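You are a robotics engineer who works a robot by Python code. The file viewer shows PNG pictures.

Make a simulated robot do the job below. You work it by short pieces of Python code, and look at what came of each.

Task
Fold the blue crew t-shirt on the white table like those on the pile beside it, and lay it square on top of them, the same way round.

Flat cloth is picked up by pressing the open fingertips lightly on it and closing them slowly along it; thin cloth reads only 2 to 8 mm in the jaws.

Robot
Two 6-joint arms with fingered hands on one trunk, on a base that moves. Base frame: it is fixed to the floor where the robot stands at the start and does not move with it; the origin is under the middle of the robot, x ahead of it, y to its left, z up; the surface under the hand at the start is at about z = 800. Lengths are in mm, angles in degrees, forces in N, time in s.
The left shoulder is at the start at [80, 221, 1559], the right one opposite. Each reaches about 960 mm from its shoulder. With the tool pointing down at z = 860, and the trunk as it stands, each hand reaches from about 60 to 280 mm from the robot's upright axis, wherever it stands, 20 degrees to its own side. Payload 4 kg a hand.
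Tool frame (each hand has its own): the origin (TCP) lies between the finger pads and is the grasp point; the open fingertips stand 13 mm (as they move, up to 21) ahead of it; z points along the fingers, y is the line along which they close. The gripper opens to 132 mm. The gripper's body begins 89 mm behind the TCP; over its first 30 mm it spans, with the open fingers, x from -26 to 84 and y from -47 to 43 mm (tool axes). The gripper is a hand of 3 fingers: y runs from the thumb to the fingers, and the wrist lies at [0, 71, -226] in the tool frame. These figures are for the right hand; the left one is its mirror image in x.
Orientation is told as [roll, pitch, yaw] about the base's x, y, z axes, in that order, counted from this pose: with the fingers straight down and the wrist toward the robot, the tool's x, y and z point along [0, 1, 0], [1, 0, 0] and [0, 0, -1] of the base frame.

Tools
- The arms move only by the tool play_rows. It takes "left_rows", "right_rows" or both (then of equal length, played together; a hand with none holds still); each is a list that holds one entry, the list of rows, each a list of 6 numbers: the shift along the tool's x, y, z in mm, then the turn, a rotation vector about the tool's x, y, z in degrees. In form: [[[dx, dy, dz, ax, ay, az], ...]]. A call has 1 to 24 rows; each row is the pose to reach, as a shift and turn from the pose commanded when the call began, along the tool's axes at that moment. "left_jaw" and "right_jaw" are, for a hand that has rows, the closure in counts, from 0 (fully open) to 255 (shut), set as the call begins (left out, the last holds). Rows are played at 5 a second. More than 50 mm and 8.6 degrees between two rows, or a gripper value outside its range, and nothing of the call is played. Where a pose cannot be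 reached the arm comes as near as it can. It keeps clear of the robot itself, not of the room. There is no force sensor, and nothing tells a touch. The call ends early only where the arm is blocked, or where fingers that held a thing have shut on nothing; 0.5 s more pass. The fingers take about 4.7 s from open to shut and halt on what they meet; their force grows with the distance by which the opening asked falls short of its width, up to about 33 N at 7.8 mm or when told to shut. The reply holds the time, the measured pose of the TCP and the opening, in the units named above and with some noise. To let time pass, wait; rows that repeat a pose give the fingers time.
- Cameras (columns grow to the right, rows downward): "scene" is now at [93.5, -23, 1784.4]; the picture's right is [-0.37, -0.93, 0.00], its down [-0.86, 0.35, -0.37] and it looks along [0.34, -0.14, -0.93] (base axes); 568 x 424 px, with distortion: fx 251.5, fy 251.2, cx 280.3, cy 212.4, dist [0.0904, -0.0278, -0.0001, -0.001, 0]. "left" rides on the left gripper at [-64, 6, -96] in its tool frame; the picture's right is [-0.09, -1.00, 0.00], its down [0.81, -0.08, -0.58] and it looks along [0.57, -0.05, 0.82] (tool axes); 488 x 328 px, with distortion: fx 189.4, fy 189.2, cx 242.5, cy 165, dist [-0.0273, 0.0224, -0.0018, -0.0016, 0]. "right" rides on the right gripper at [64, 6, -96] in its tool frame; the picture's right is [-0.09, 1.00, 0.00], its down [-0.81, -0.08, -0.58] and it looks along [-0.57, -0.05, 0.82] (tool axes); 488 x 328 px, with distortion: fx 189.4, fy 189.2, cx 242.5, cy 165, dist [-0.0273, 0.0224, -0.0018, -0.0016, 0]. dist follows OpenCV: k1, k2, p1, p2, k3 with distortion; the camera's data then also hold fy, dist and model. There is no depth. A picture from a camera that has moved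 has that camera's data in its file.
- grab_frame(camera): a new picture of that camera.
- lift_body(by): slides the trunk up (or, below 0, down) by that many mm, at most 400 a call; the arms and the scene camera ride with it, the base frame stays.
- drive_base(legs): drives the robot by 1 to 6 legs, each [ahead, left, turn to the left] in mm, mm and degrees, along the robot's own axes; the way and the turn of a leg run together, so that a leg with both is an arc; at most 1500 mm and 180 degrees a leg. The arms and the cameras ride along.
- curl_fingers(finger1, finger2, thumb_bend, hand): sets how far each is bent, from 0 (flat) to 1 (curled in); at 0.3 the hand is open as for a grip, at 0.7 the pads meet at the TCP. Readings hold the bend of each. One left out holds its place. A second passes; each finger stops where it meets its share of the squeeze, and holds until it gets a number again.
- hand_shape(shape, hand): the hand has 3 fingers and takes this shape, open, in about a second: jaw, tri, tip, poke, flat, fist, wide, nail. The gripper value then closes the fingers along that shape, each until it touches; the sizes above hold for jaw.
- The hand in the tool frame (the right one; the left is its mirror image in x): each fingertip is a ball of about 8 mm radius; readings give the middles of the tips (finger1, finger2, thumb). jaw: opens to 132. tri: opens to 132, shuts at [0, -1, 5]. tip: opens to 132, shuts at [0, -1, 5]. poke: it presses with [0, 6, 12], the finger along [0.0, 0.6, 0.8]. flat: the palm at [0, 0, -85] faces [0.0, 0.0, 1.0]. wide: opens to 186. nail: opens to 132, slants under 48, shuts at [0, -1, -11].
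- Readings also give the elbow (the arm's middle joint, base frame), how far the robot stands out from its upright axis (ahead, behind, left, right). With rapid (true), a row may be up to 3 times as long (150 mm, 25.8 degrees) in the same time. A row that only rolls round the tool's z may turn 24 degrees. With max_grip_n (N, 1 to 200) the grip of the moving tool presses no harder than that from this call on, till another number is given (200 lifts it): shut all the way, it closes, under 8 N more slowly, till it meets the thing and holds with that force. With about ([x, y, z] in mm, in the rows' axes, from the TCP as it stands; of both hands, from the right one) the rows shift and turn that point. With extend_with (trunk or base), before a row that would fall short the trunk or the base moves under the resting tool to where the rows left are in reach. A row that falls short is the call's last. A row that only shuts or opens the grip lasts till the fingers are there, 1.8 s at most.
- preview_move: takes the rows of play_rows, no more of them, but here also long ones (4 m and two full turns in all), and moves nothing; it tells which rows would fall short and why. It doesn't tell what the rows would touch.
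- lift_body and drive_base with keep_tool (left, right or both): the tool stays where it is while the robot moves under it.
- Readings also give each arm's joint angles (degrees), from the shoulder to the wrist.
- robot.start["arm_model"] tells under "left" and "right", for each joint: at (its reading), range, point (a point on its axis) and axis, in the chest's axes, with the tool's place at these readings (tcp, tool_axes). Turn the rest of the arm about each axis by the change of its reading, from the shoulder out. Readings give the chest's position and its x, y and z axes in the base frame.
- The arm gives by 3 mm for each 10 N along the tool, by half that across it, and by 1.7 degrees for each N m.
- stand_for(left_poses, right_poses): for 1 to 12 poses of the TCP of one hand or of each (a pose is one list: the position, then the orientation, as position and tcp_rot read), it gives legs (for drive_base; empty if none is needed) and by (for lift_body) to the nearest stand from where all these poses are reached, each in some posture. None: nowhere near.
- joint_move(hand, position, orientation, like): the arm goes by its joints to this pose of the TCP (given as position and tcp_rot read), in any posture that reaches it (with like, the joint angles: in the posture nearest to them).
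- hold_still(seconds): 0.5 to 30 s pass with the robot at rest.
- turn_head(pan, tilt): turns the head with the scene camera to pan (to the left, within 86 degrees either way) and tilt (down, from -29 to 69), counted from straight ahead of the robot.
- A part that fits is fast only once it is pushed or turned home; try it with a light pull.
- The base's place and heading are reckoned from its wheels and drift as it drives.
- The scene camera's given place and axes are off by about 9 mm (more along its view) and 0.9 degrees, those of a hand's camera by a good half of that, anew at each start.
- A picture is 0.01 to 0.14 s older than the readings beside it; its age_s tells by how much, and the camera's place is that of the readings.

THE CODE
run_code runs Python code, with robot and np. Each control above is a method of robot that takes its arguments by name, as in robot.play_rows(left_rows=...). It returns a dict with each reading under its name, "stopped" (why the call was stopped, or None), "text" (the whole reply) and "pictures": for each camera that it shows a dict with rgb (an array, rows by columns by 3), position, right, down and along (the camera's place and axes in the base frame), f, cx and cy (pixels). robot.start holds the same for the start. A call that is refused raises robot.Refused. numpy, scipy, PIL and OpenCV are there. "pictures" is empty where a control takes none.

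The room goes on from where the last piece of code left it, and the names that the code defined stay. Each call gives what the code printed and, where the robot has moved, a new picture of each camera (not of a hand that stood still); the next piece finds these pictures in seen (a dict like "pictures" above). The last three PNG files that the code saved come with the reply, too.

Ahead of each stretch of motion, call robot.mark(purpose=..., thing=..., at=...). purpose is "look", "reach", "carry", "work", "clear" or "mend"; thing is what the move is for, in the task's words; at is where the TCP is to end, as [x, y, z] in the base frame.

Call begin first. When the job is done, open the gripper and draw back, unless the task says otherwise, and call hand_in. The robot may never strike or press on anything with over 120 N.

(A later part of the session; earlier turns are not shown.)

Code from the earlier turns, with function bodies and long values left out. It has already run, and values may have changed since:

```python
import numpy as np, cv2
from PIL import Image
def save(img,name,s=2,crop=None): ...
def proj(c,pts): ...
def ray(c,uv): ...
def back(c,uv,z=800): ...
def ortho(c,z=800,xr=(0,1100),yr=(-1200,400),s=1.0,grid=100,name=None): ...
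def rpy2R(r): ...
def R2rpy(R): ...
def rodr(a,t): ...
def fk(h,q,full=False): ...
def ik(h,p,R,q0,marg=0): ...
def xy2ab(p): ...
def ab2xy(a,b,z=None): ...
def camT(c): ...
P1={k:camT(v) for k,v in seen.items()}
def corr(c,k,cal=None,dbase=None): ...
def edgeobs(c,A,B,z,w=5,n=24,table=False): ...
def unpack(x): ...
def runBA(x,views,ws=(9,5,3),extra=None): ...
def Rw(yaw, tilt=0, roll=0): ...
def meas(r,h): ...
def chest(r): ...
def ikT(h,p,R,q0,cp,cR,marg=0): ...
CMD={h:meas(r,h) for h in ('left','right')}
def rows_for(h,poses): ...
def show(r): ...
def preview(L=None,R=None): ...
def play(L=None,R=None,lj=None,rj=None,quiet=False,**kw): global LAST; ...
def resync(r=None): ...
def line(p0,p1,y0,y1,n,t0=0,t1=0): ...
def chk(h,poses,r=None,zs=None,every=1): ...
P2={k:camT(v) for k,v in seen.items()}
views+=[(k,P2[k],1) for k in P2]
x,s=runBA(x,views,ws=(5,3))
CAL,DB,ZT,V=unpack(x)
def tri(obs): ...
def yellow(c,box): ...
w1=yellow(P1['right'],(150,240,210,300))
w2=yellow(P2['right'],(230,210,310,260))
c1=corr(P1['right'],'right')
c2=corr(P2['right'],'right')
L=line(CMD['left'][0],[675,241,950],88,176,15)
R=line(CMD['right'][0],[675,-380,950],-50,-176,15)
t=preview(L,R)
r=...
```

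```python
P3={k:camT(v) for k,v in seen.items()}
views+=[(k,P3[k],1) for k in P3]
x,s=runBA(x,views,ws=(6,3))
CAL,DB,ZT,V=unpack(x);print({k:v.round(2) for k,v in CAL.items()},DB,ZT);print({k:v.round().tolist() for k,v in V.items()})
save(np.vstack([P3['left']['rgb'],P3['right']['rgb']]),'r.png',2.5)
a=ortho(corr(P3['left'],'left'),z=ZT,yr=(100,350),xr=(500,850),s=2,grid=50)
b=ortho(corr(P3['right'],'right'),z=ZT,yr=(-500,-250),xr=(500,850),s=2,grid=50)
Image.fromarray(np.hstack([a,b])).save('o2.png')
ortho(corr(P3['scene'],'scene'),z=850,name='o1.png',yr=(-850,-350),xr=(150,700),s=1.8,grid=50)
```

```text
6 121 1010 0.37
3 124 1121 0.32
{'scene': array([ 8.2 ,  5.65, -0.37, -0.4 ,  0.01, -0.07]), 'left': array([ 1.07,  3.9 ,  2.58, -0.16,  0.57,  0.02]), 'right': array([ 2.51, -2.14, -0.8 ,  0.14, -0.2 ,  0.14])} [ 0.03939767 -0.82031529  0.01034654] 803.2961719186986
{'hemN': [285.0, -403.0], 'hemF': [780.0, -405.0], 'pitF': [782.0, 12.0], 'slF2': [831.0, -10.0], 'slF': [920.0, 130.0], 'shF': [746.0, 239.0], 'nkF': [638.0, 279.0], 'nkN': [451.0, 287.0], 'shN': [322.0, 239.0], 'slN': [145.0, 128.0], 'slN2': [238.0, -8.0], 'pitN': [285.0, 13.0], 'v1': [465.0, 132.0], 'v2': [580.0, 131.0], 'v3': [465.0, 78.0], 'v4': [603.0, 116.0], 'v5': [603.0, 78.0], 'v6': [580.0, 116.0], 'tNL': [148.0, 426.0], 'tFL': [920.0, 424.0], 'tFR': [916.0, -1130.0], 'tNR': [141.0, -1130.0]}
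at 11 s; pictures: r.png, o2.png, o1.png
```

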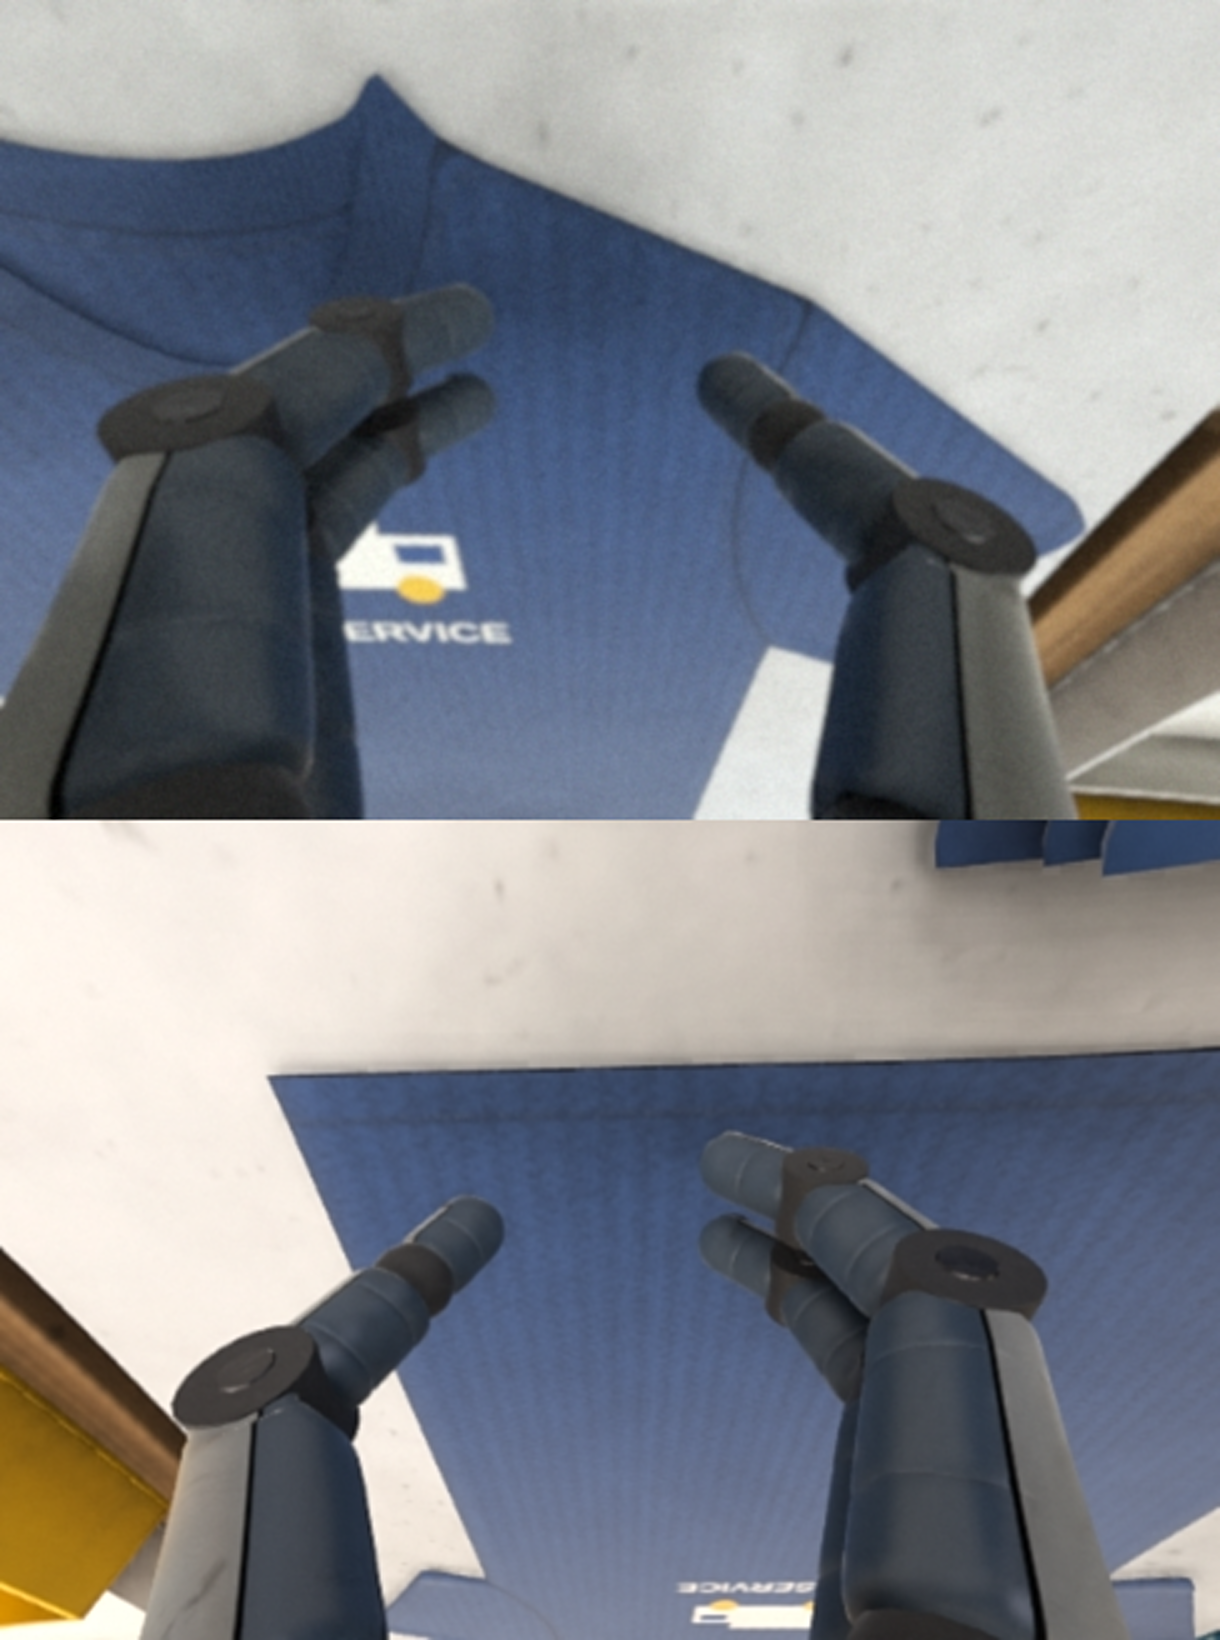

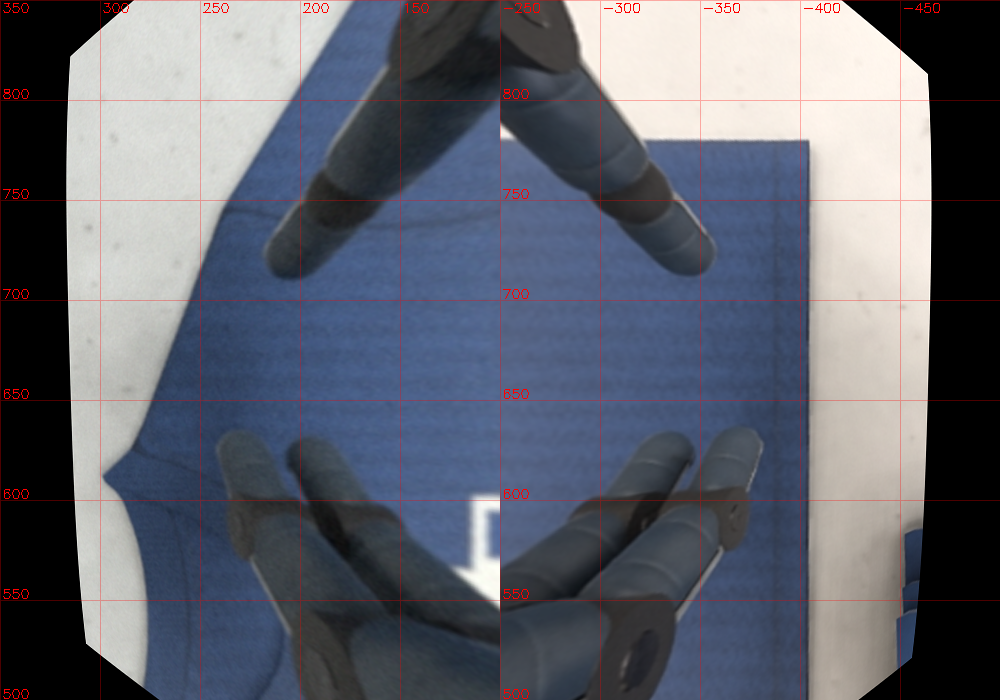

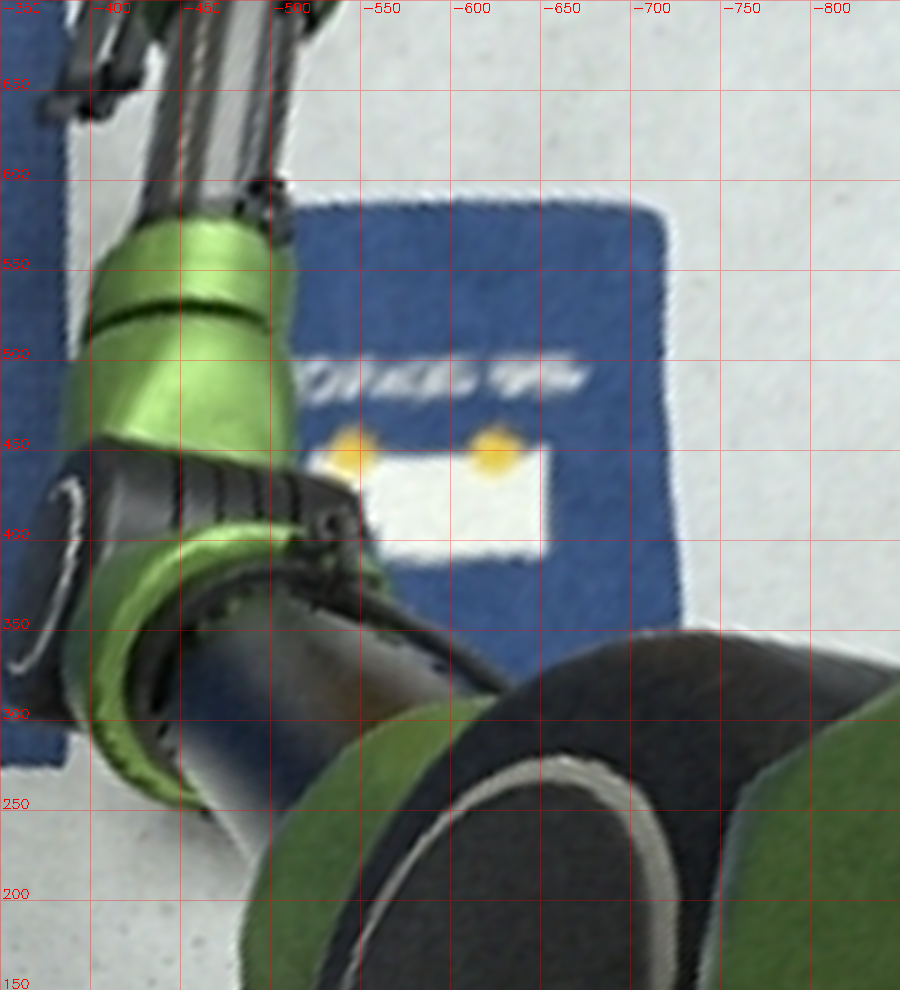

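```python
def downto(h,p,yaw,fr=(0.35,0.65,0.85,0.95,1.0),tilt=0):
    p0=CMD[h][0];return [(p0+(np.array(p,float)-p0)*s,Rw(yaw,tilt)) for s in fr]
robot.mark(purpose="reach",thing="blue crew t-shirt",at=ab2xy(673,-381,813).round().tolist())
r=play(downto('left',[673,241,813],176),downto('right',[673,-381,813],-176))
```

```text
left [673.4 241.4 816.1] [-3.000e-01  1.000e-01  1.763e+02] err [0.4 0.4 3.1] w 50.4 tips [[-12.0, 32.4, 5.7], [11.8, 33.6, 4.9], [0.6, -34.3, 3.9]] q [9.7, 26.8, 0.0, 51.2, 13.2, -39.3, 159.2]
right [ 673.6 -381.6  816.3] [ 3.000e-01 -1.000e-01 -1.761e+02] err [ 0.6 -0.6  3.3] w 49.7 tips [[12.1, 33.4, 4.9], [-11.7, 33.2, 4.5], [-0.3, -34.3, 3.8]] q [10.8, 27.3, 0.0, 50.5, 14.4, -39.5, 157.3]
t 12.3 stopped None chest [ 1.4000e+00 -6.5400e+01  1.4688e+03]
at 12 s; pictures: scene, right, left
```

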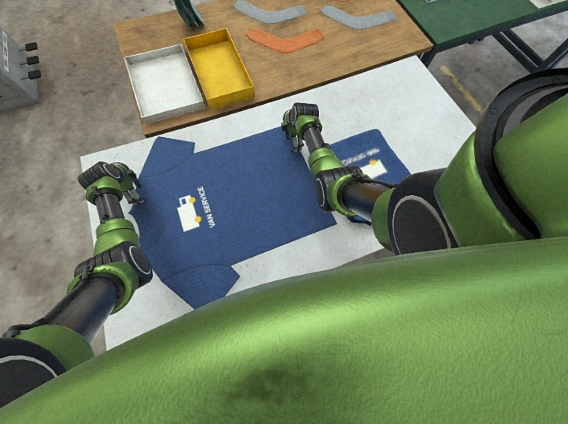

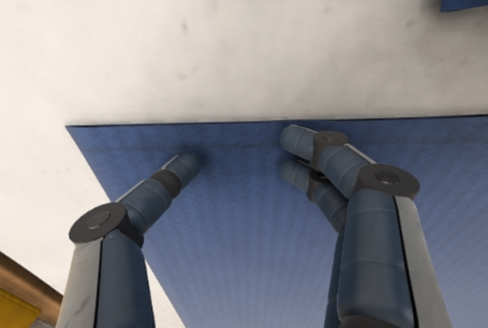

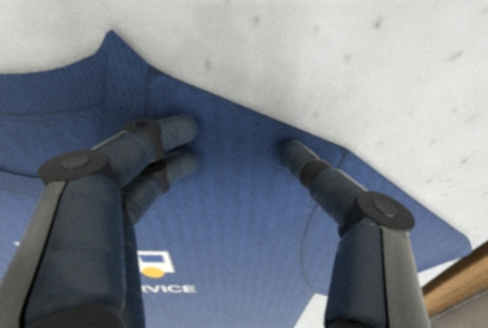

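```python
r=play([CMD['left']]*2,[CMD['right']]*2,lj=255,rj=255)
```

```text
left [674.7 241.6 816.3] [ -0.4   0.3 176.3] err [1.7 0.6 3.3] w 0.0 tips [[-11.2, 9.1, 4.7], [12.0, 8.9, 4.4], [0.1, -6.7, 3.7]] q [9.7, 26.8, 0.0, 51.2, 13.3, -39.1, 159.1]
right [ 674.5 -381.3  816. ] [ 3.000e-01  1.000e-01 -1.761e+02] err [ 1.5 -0.3  3. ] w 0.5 tips [[11.7, 7.7, 5.0], [-11.9, 7.8, 5.3], [-0.9, -9.3, 3.3]] q [10.8, 27.3, 0.0, 50.4, 14.6, -39.3, 157.2]
t 15.7 stopped None chest [   1.7  -65.3 1468.4]
at 16 s; pictures: scene, right, left
```

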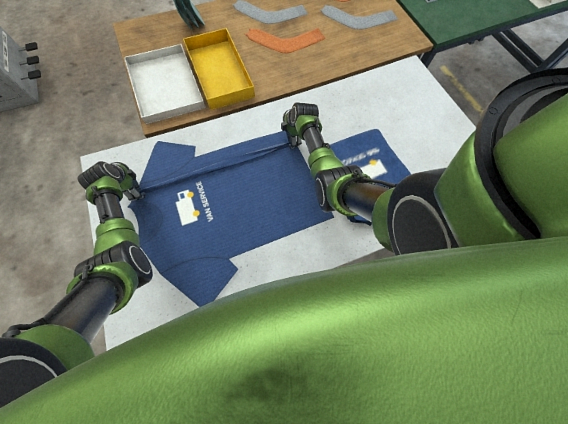

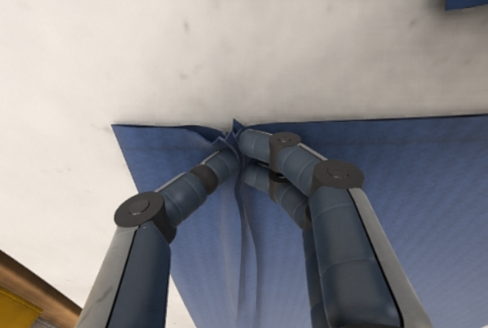

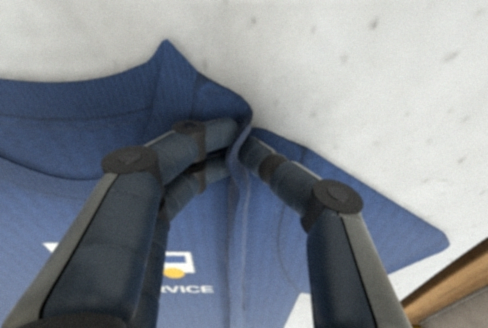

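```python
def snap(r=None,pics=None):
    return {k:corr(camT(v),k) for k,v in (pics or seen).items()}
S=snap()
save(np.vstack([S['left']['rgb'][20:240,100:420],S['right']['rgb'][80:300,90:410]]),'r.png',4)
ortho(S['scene'],z=803,name='o1.png',yr=(-500,400),xr=(100,1000),s=1.2,grid=100)
```

```text
at 16 s; pictures: r.png, o1.png
```

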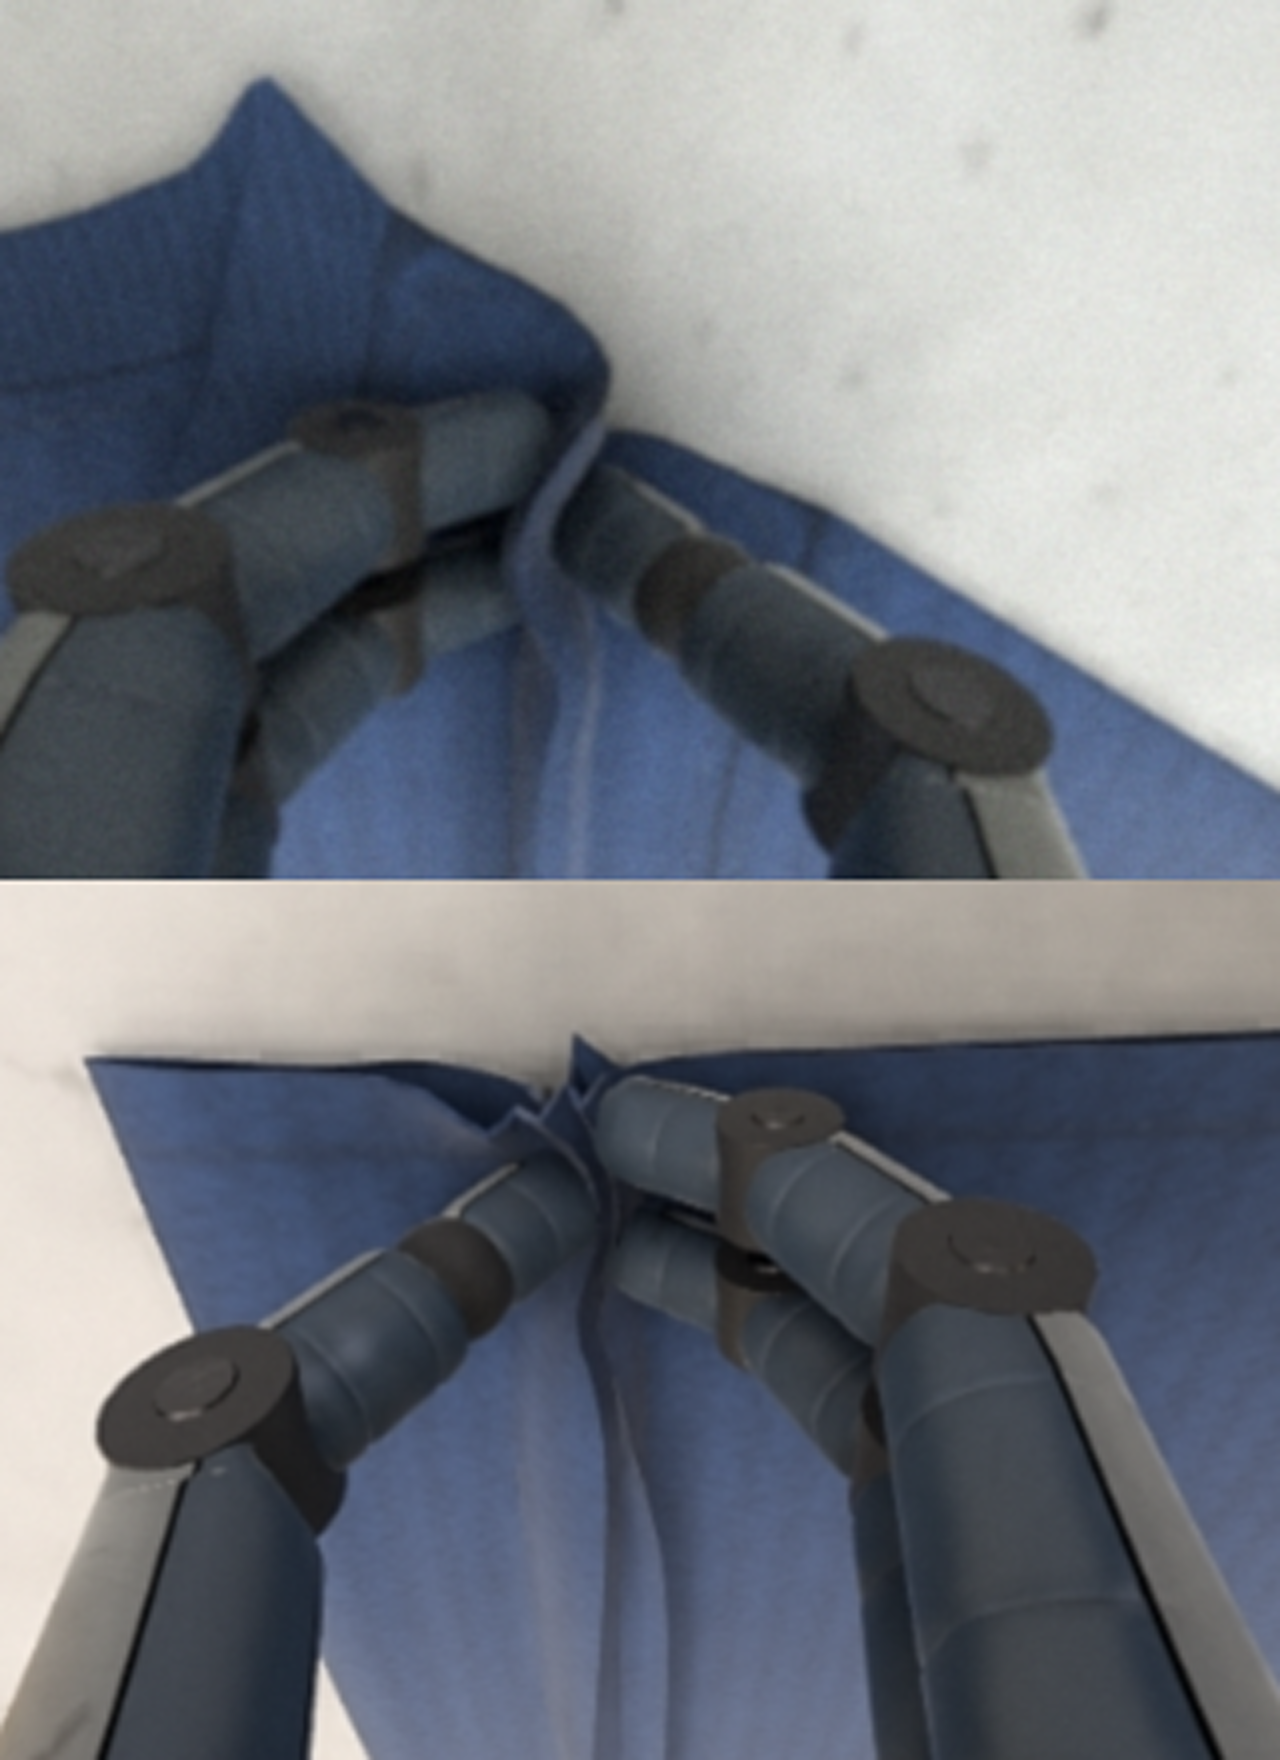

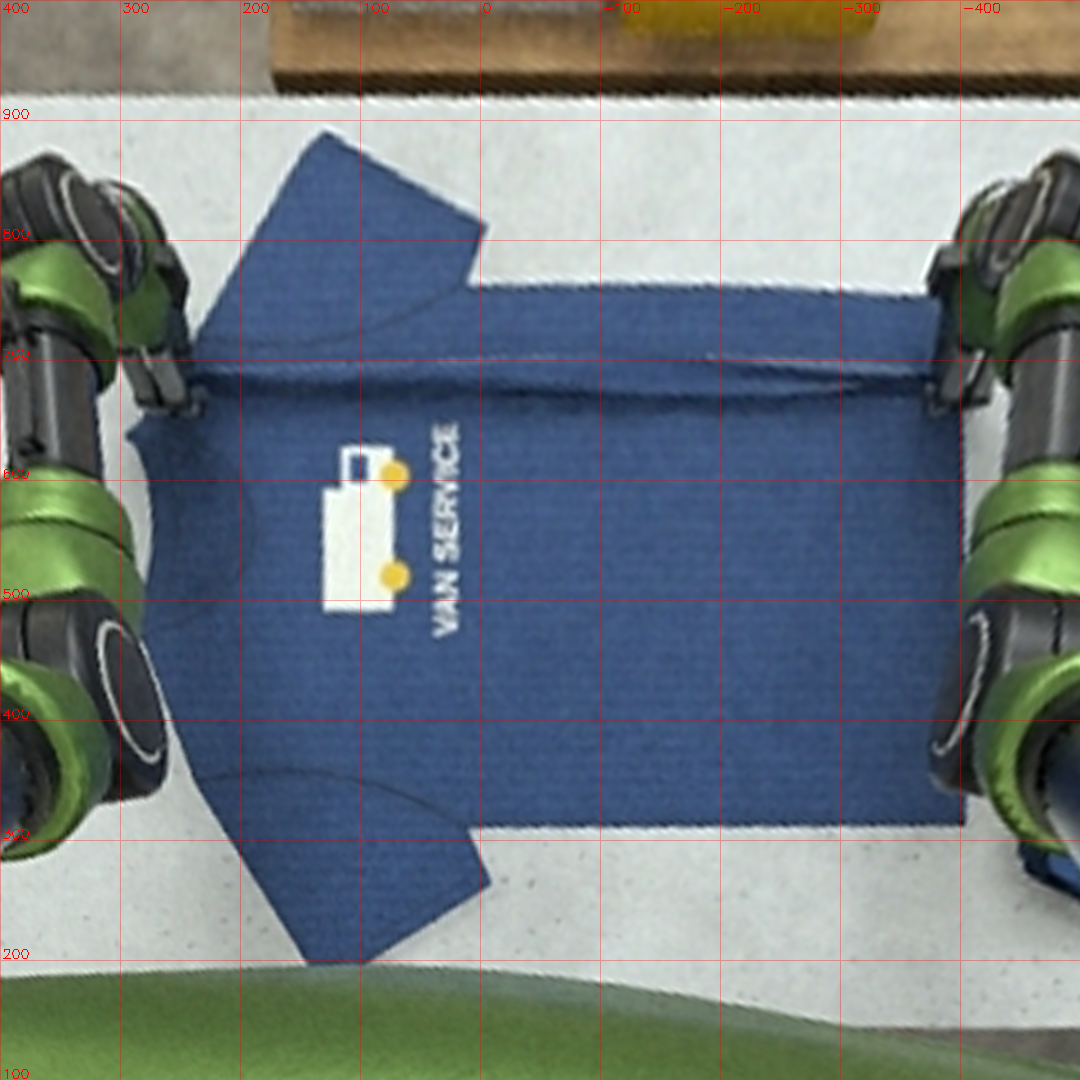

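```python
def ease(n):
    s=np.arange(1,n+1)/n;return 0.5*s+0.5*(3*s*s-2*s**3)
def path(pts,n):
    pts=np.array(pts,float);d=np.r_[0,np.cumsum(np.linalg.norm(np.diff(pts[:,:2],axis=0),axis=1))]
    from scipy.interpolate import PchipInterpolator
    return PchipInterpolator(d,pts)(ease(n)*d[-1])
pp=path([[673,813],[660,845],[560,955],[408,1092]],15)
L=[([a,243,z],Rw(176)) for a,z in pp];R=[([a,-383,z],Rw(-176)) for a,z in pp]
t=preview(L,R)
if 'every row is in reach' in t:
    robot.mark(purpose="work",thing="blue crew t-shirt",at=ab2xy(408,-383,1092).round().tolist())
    r=play(L,R)
```

```text
every row is in reach
left fingertips at the last pose, as now bent (base frame): [[448.0, 155.0, 1086.0], [441.0, 132.0, 1086.0], [460.0, 138.0, 1087.0]]
right fingertips at the last pose, as now bent (base frame): [[299.0, -478.0, 1086.0], [304.0, -454.0, 1086.0], [318.0, -469.0, 1087.0]]
left [ 408.   241.5 1091.4] [ -0.4   0.  176.2] err [ 0.  -1.5 -0.6] w 0.0 tips [[-11.2, 9.1, 4.7], [12.0, 8.9, 4.4], [0.1, -6.7, 3.7]] q [19.1, -4.1, 0.0, 141.4, 14.4, -99.1, 164.1]
right [ 408.7 -382.3 1092.3] [ 3.00e-01 -1.00e-01 -1.76e+02] err [0.7 0.7 0.3] w 0.5 tips [[11.8, 7.1, 4.6], [-11.9, 7.8, 5.3], [-0.9, -9.3, 3.3]] q [21.3, -3.2, 0.0, 140.8, 15.9, -99.9, 162.8]
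t 19.7 stopped None chest [   1.7  -65.3 1468.4]
at 20 s; pictures: scene, right, left
```

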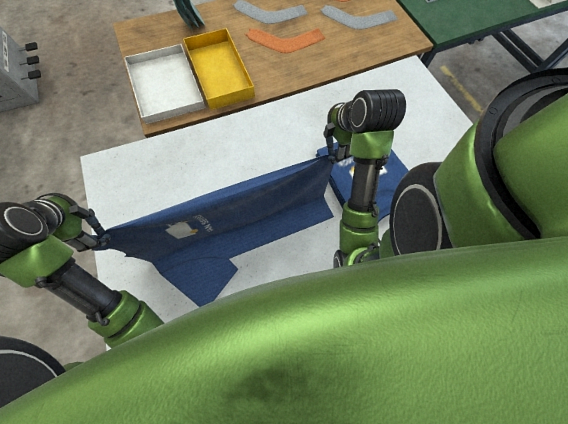

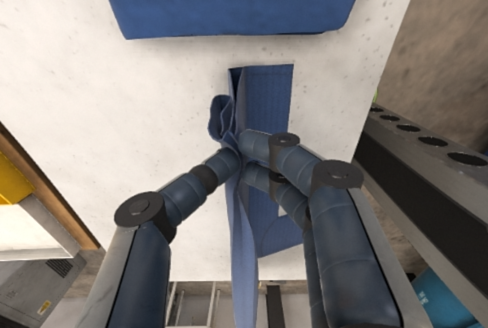

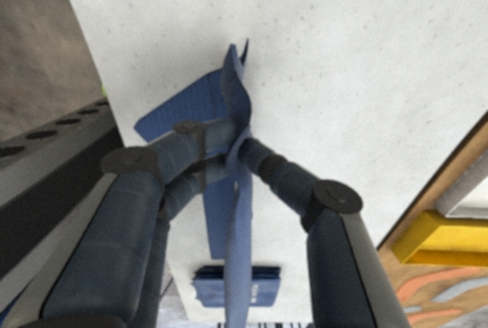

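```python
S=snap()
save(np.hstack([S['left']['rgb'][0:328,120:340],S['right']['rgb'][0:328,130:350]]),'r.png',3.6)
save(S['scene']['rgb'],'s.png',5,crop=(70,120,380,330))
```

```text
at 20 s; pictures: r.png, s.png
```

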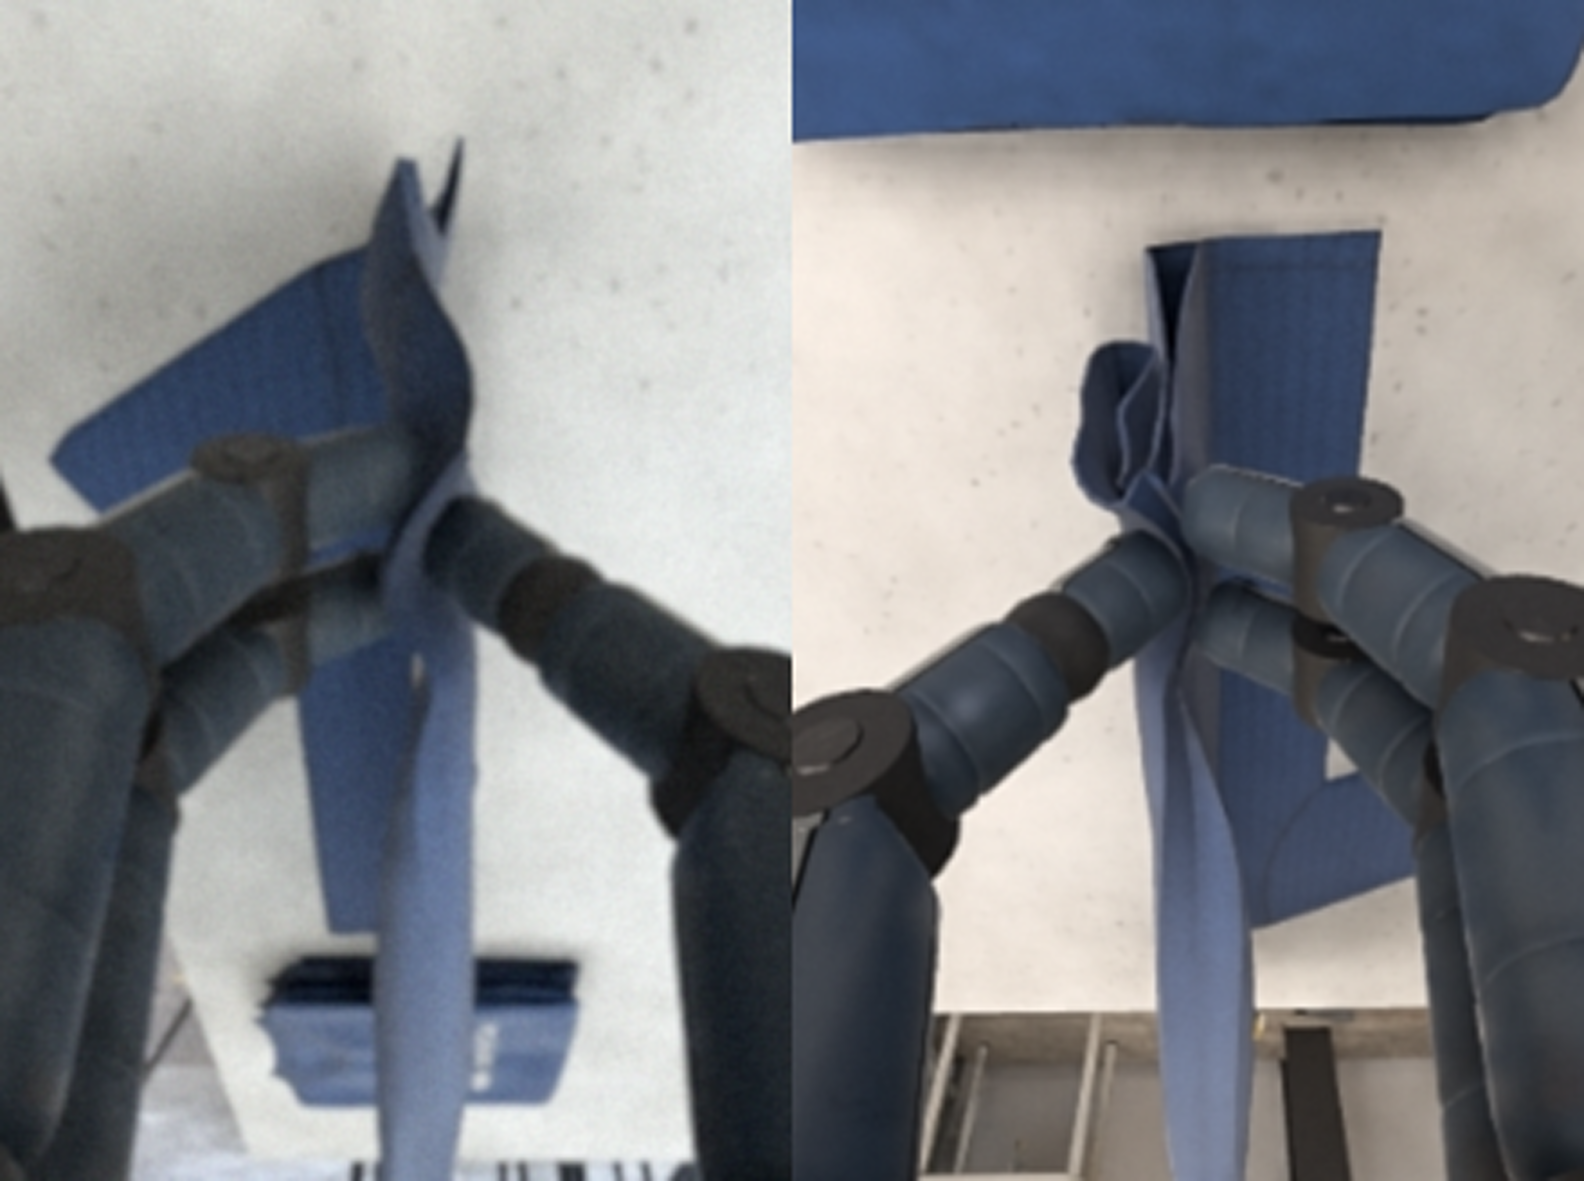

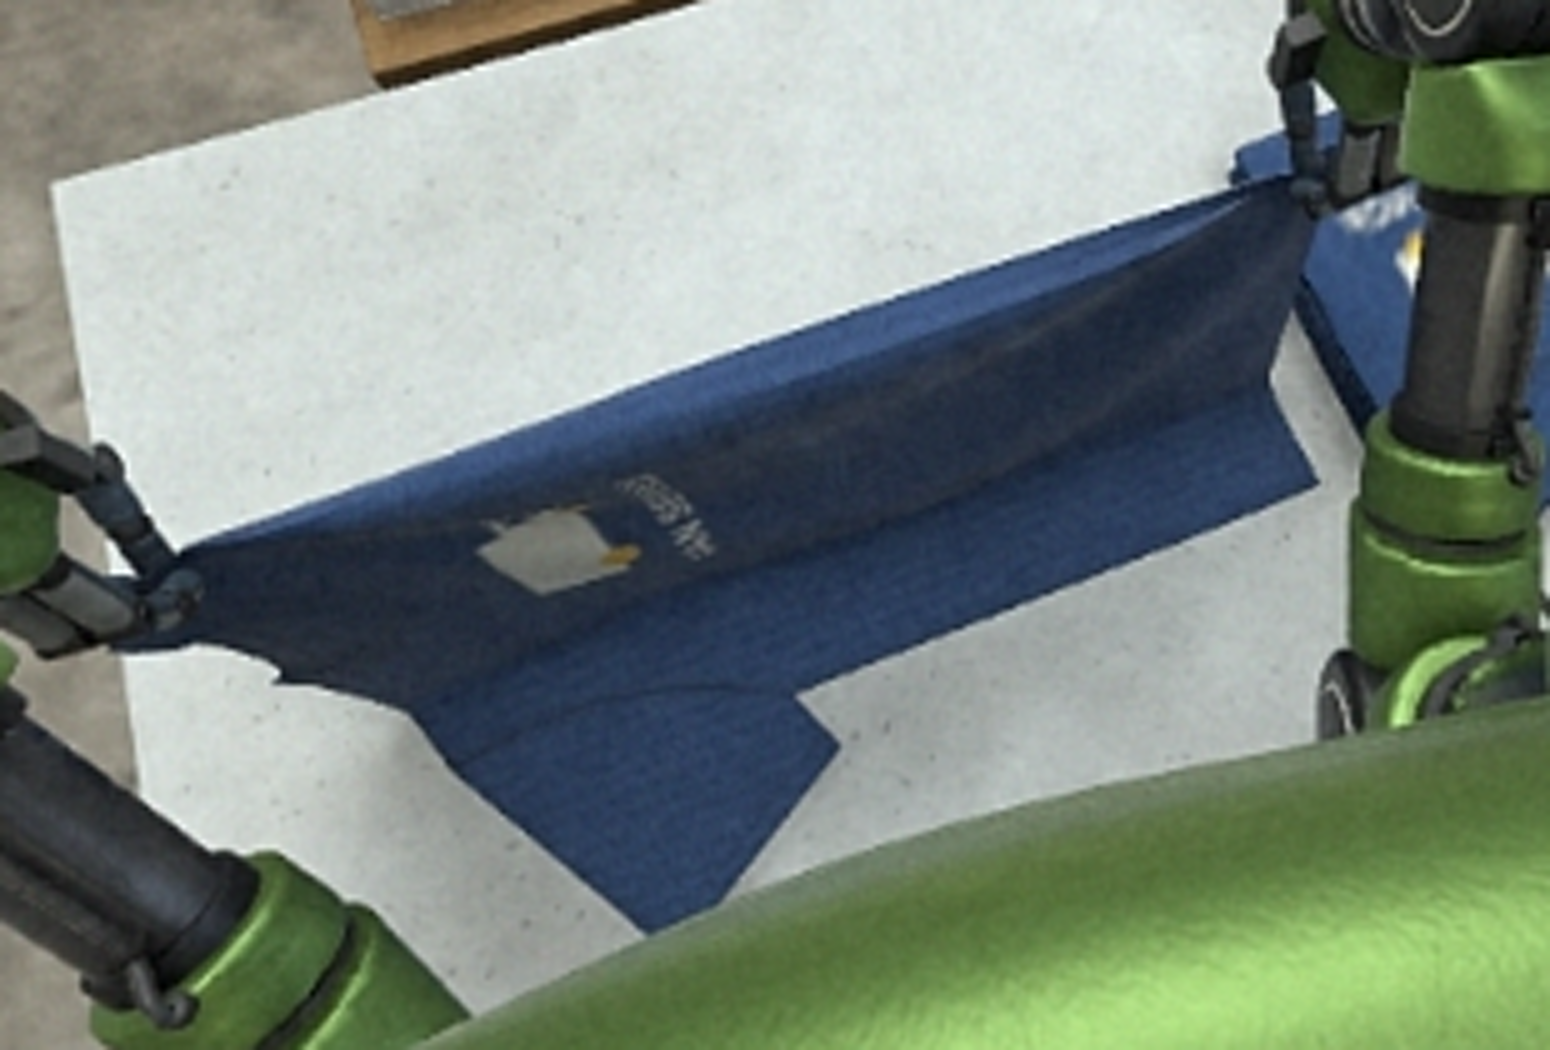

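```python
pp=path([[408,1092,0],[470,1036,0],[600,912,-3],[660,850,-6],[688,823,-7]],20)
L=[([a,243,z],Rw(176,t)) for a,z,t in pp];R=[([a,-383,z],Rw(-176,t)) for a,z,t in pp]
t=preview(L,R)
if 'every row is in reach' in t:
    robot.mark(purpose="work",thing="blue crew t-shirt",at=ab2xy(688,-383,823).round().tolist())
    r=play(L,R)
```

```text
every row is in reach
left fingertips at the last pose, as now bent (base frame): [[721.0, 91.0, 819.0], [714.0, 68.0, 819.0], [733.0, 75.0, 818.0]]
right fingertips at the last pose, as now bent (base frame): [[572.0, -543.0, 818.0], [576.0, -519.0, 818.0], [590.0, -534.0, 817.0]]
left [689.2 243.3 823.1] [ 1.000e-01 -6.700e+00  1.763e+02] err [1.2 0.3 0.1] w 0.0 tips [[-11.2, 9.1, 4.7], [12.0, 8.9, 4.4], [0.1, -6.7, 3.7]] q [9.2, 36.1, 0.0, 37.9, 10.8, -41.7, 161.2]
right [ 688.3 -382.6  822.3] [  -0.5   -7.  -175.9] err [ 0.3  0.4 -0.7] w 0.5 tips [[11.8, 7.1, 4.6], [-11.9, 7.8, 5.3], [-0.9, -9.3, 3.3]] q [10.3, 36.9, 0.0, 36.4, 12.4, -41.7, 158.9]
t 25.8 stopped None chest [   3.8  -65.2 1468.5]
at 26 s; pictures: scene, right, left
```

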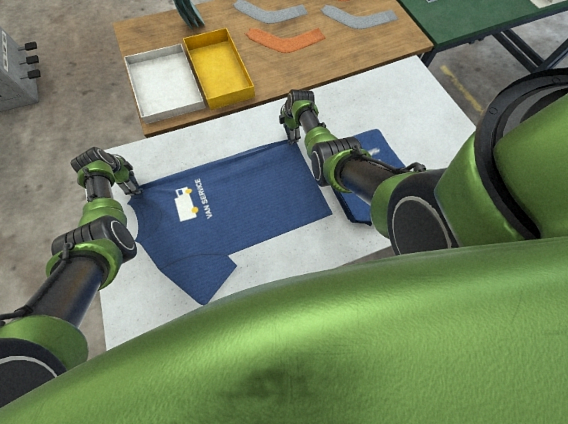

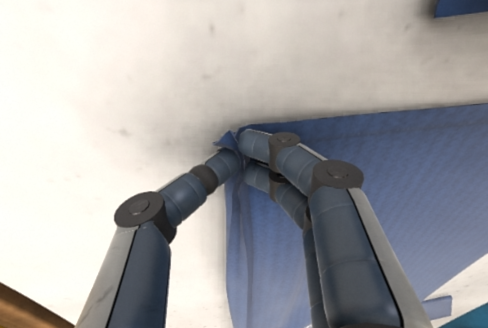

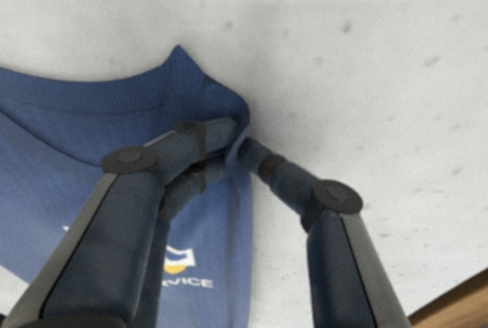

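```python
S=snap()
save(np.vstack([S['left']['rgb'],S['right']['rgb']]),'r.png',2.5)
ortho(S['scene'],z=805,name='o1.png',yr=(-500,400),xr=(100,1000),s=1.2,grid=100)
```

```text
at 26 s; pictures: r.png, o1.png
```

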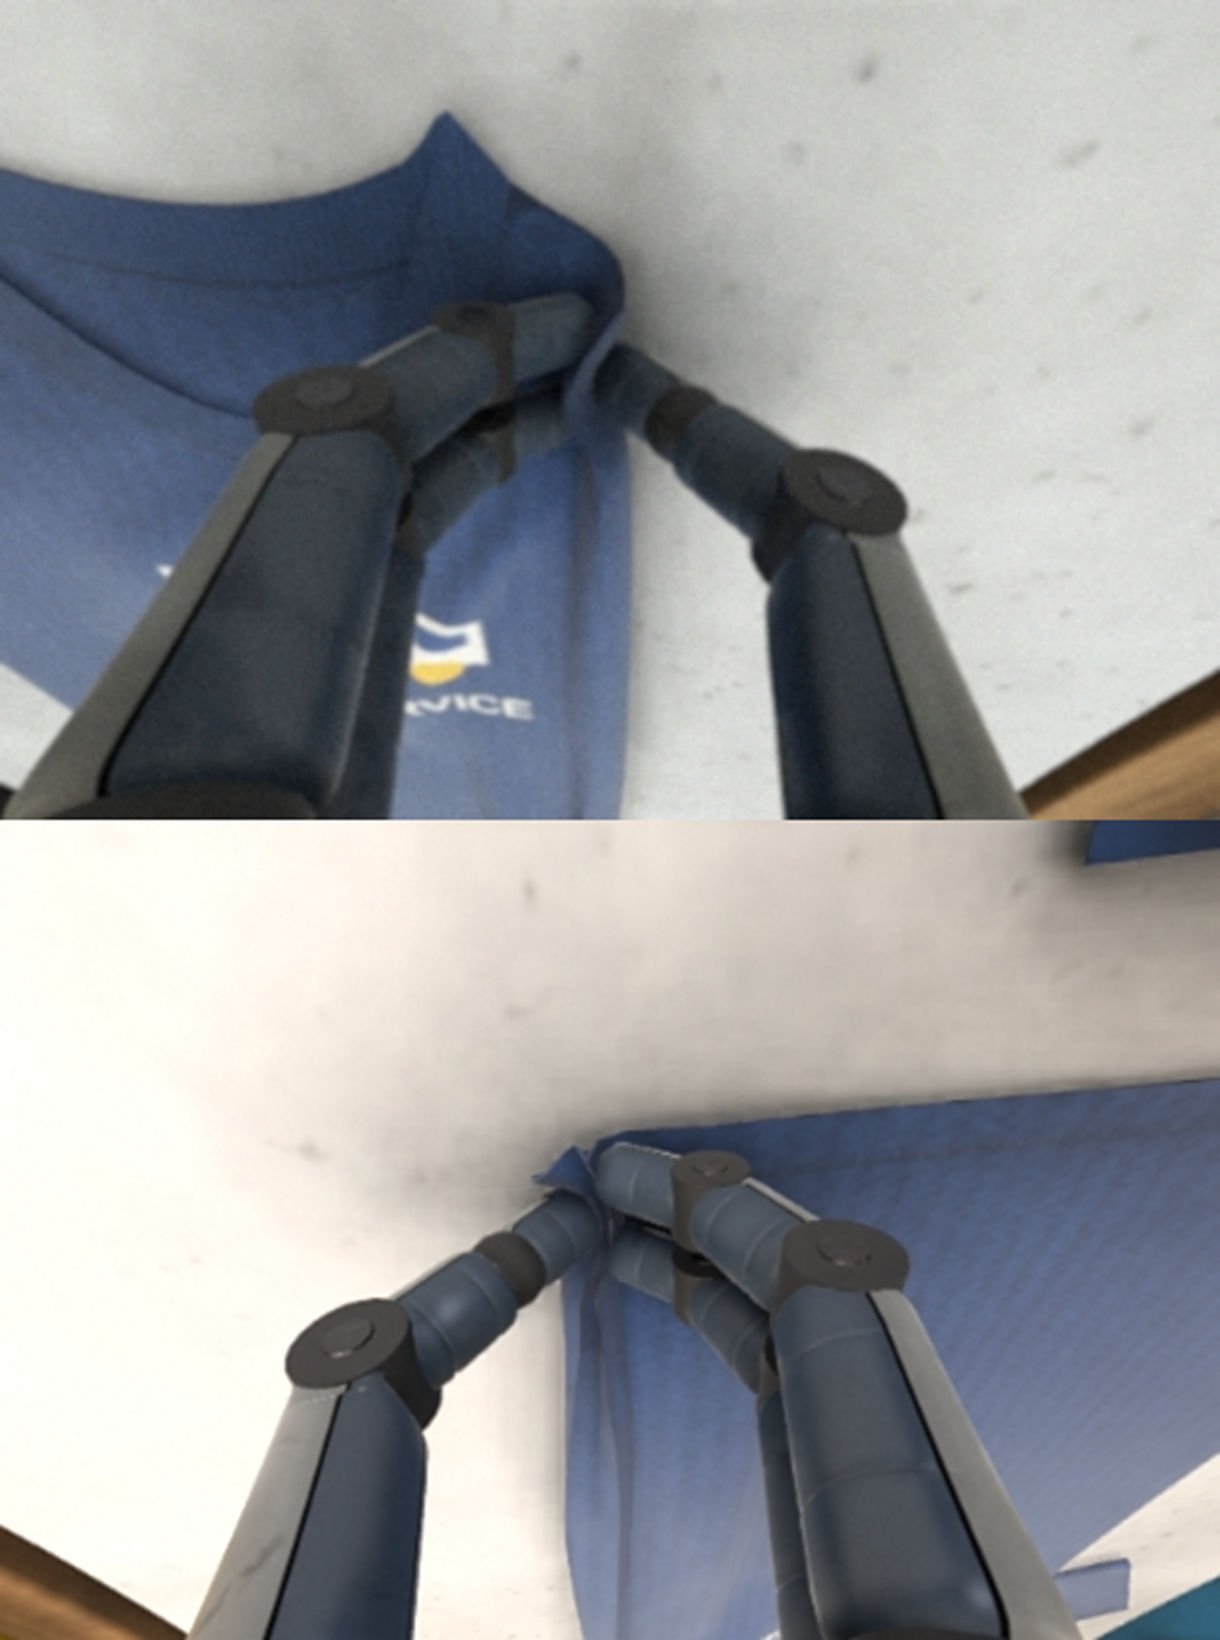

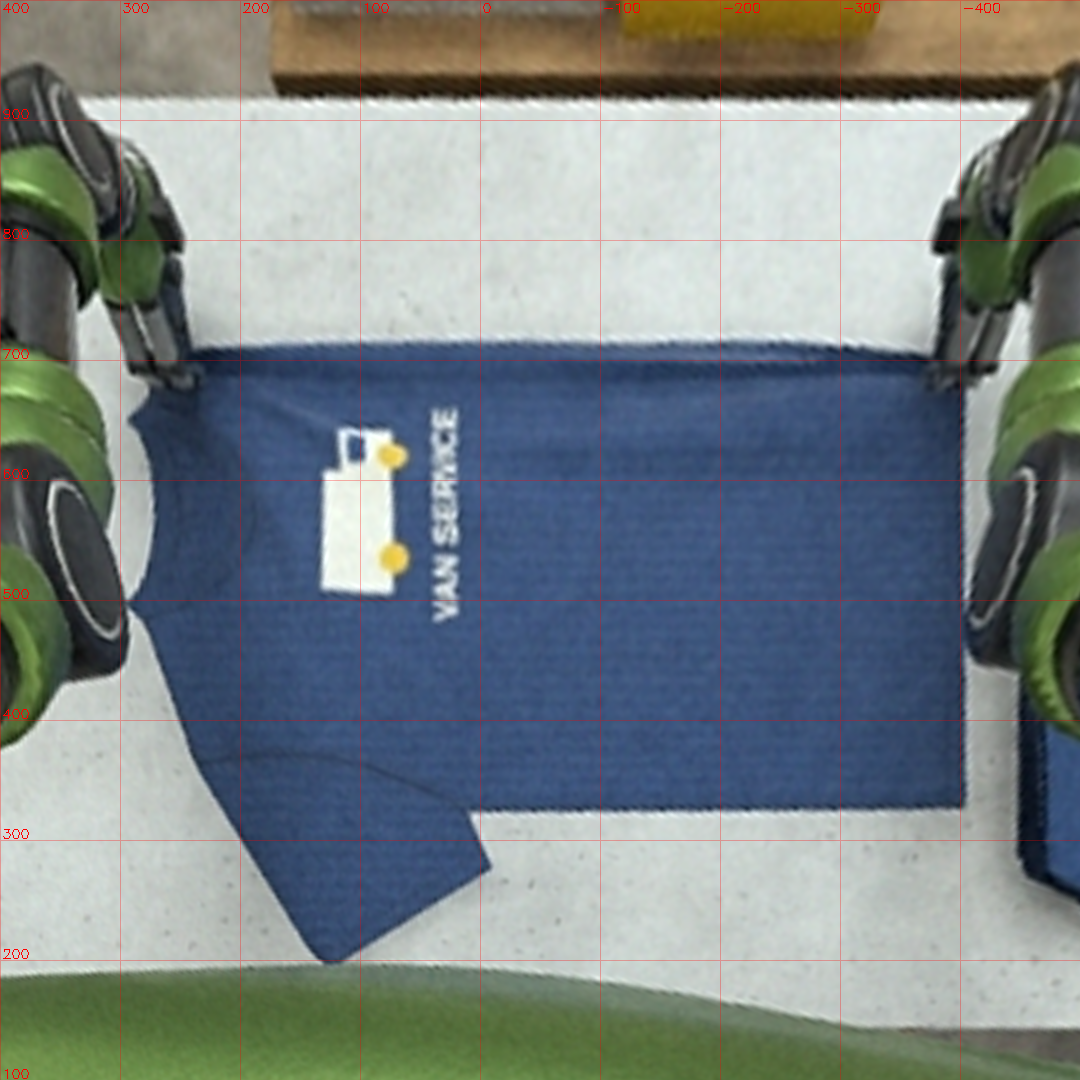

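```python
pp=[[688+25*s,823+3*s,-7+7*s] for s in np.arange(1,9)/8]+[[722,829,2],[729,838,4],[728,856,4],[712,878,2],[678,894,0],[634,902,0],[588,904,0],[542,900,0],[498,892,0],[463,881,0],[443,870,0],[436,862,0]]
L=[([a,243,z],Rw(176,t)) for a,z,t in pp];R=[([a,-382,z],Rw(-176,t)) for a,z,t in pp]
t=preview(L,R)
if 'every row is in reach' in t:
    robot.mark(purpose="clear",thing="blue crew t-shirt",at=ab2xy(728,-382,856).round().tolist())
    r=play(L,R,lj=158,rj=158)
```

```text
every row is in reach
left fingertips at the last pose, as now bent (base frame): [[476.0, 148.0, 856.0], [469.0, 126.0, 856.0], [488.0, 132.0, 857.0]]
right fingertips at the last pose, as now bent (base frame): [[327.0, -484.0, 856.0], [331.0, -460.0, 856.0], [345.0, -475.0, 857.0]]
left [436.3 242.4 861.1] [-1.000e-01  3.000e-01  1.763e+02] err [ 0.3 -0.6 -0.9] w 50.6 tips [[-12.1, 34.8, 5.0], [12.3, 33.0, 5.2], [-1.0, -34.1, 3.4]] q [17.7, -12.7, 0.0, 107.8, 16.2, -57.8, 154.5]
right [ 437.  -382.2  861.3] [   0.3   -0.2 -175.8] err [ 1.  -0.2 -0.7] w 50.6 tips [[12.0, 32.7, 5.4], [-12.9, 33.0, 5.5], [0.3, -32.7, 4.4]] q [19.3, -11.9, 0.0, 107.2, 17.1, -58.9, 152.4]
t 31.2 stopped None chest [ 9.0000e-01 -6.5300e+01  1.4685e+03]
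at 31 s; pictures: scene, right, left
```

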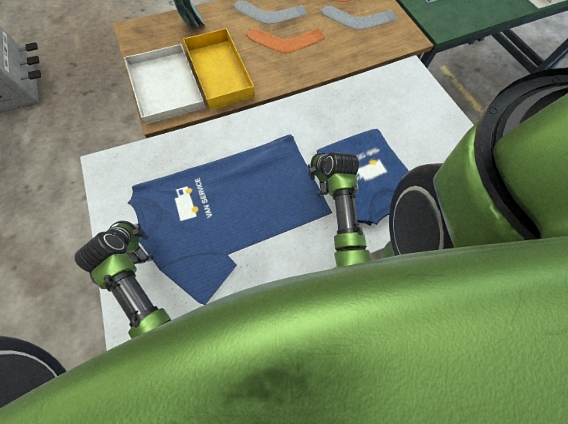

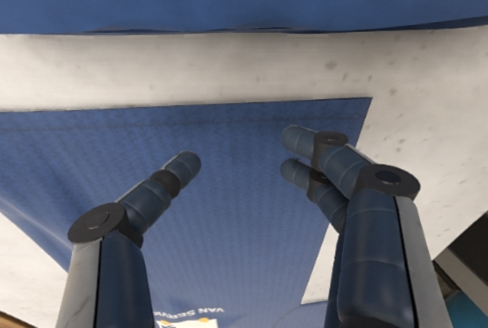

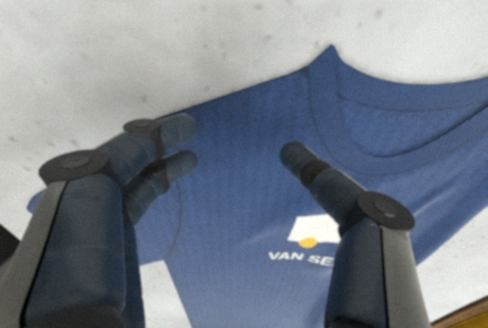

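```python
S=snap()
a=ortho(S['left'],z=804,yr=(-50,350),xr=(200,800),s=1.6,grid=50)
b=ortho(S['right'],z=804,yr=(-450,-50),xr=(200,800),s=1.6,grid=50)
Image.fromarray(np.hstack([a,b])).save('o2.png')
save(np.vstack([S['left']['rgb'],S['right']['rgb']]),'r.png',2.5)
ortho(S['scene'],z=805,name='o1.png',yr=(-500,400),xr=(100,1000),s=1.2,grid=100)
```

```text
at 31 s; pictures: o2.png, r.png, o1.png
```

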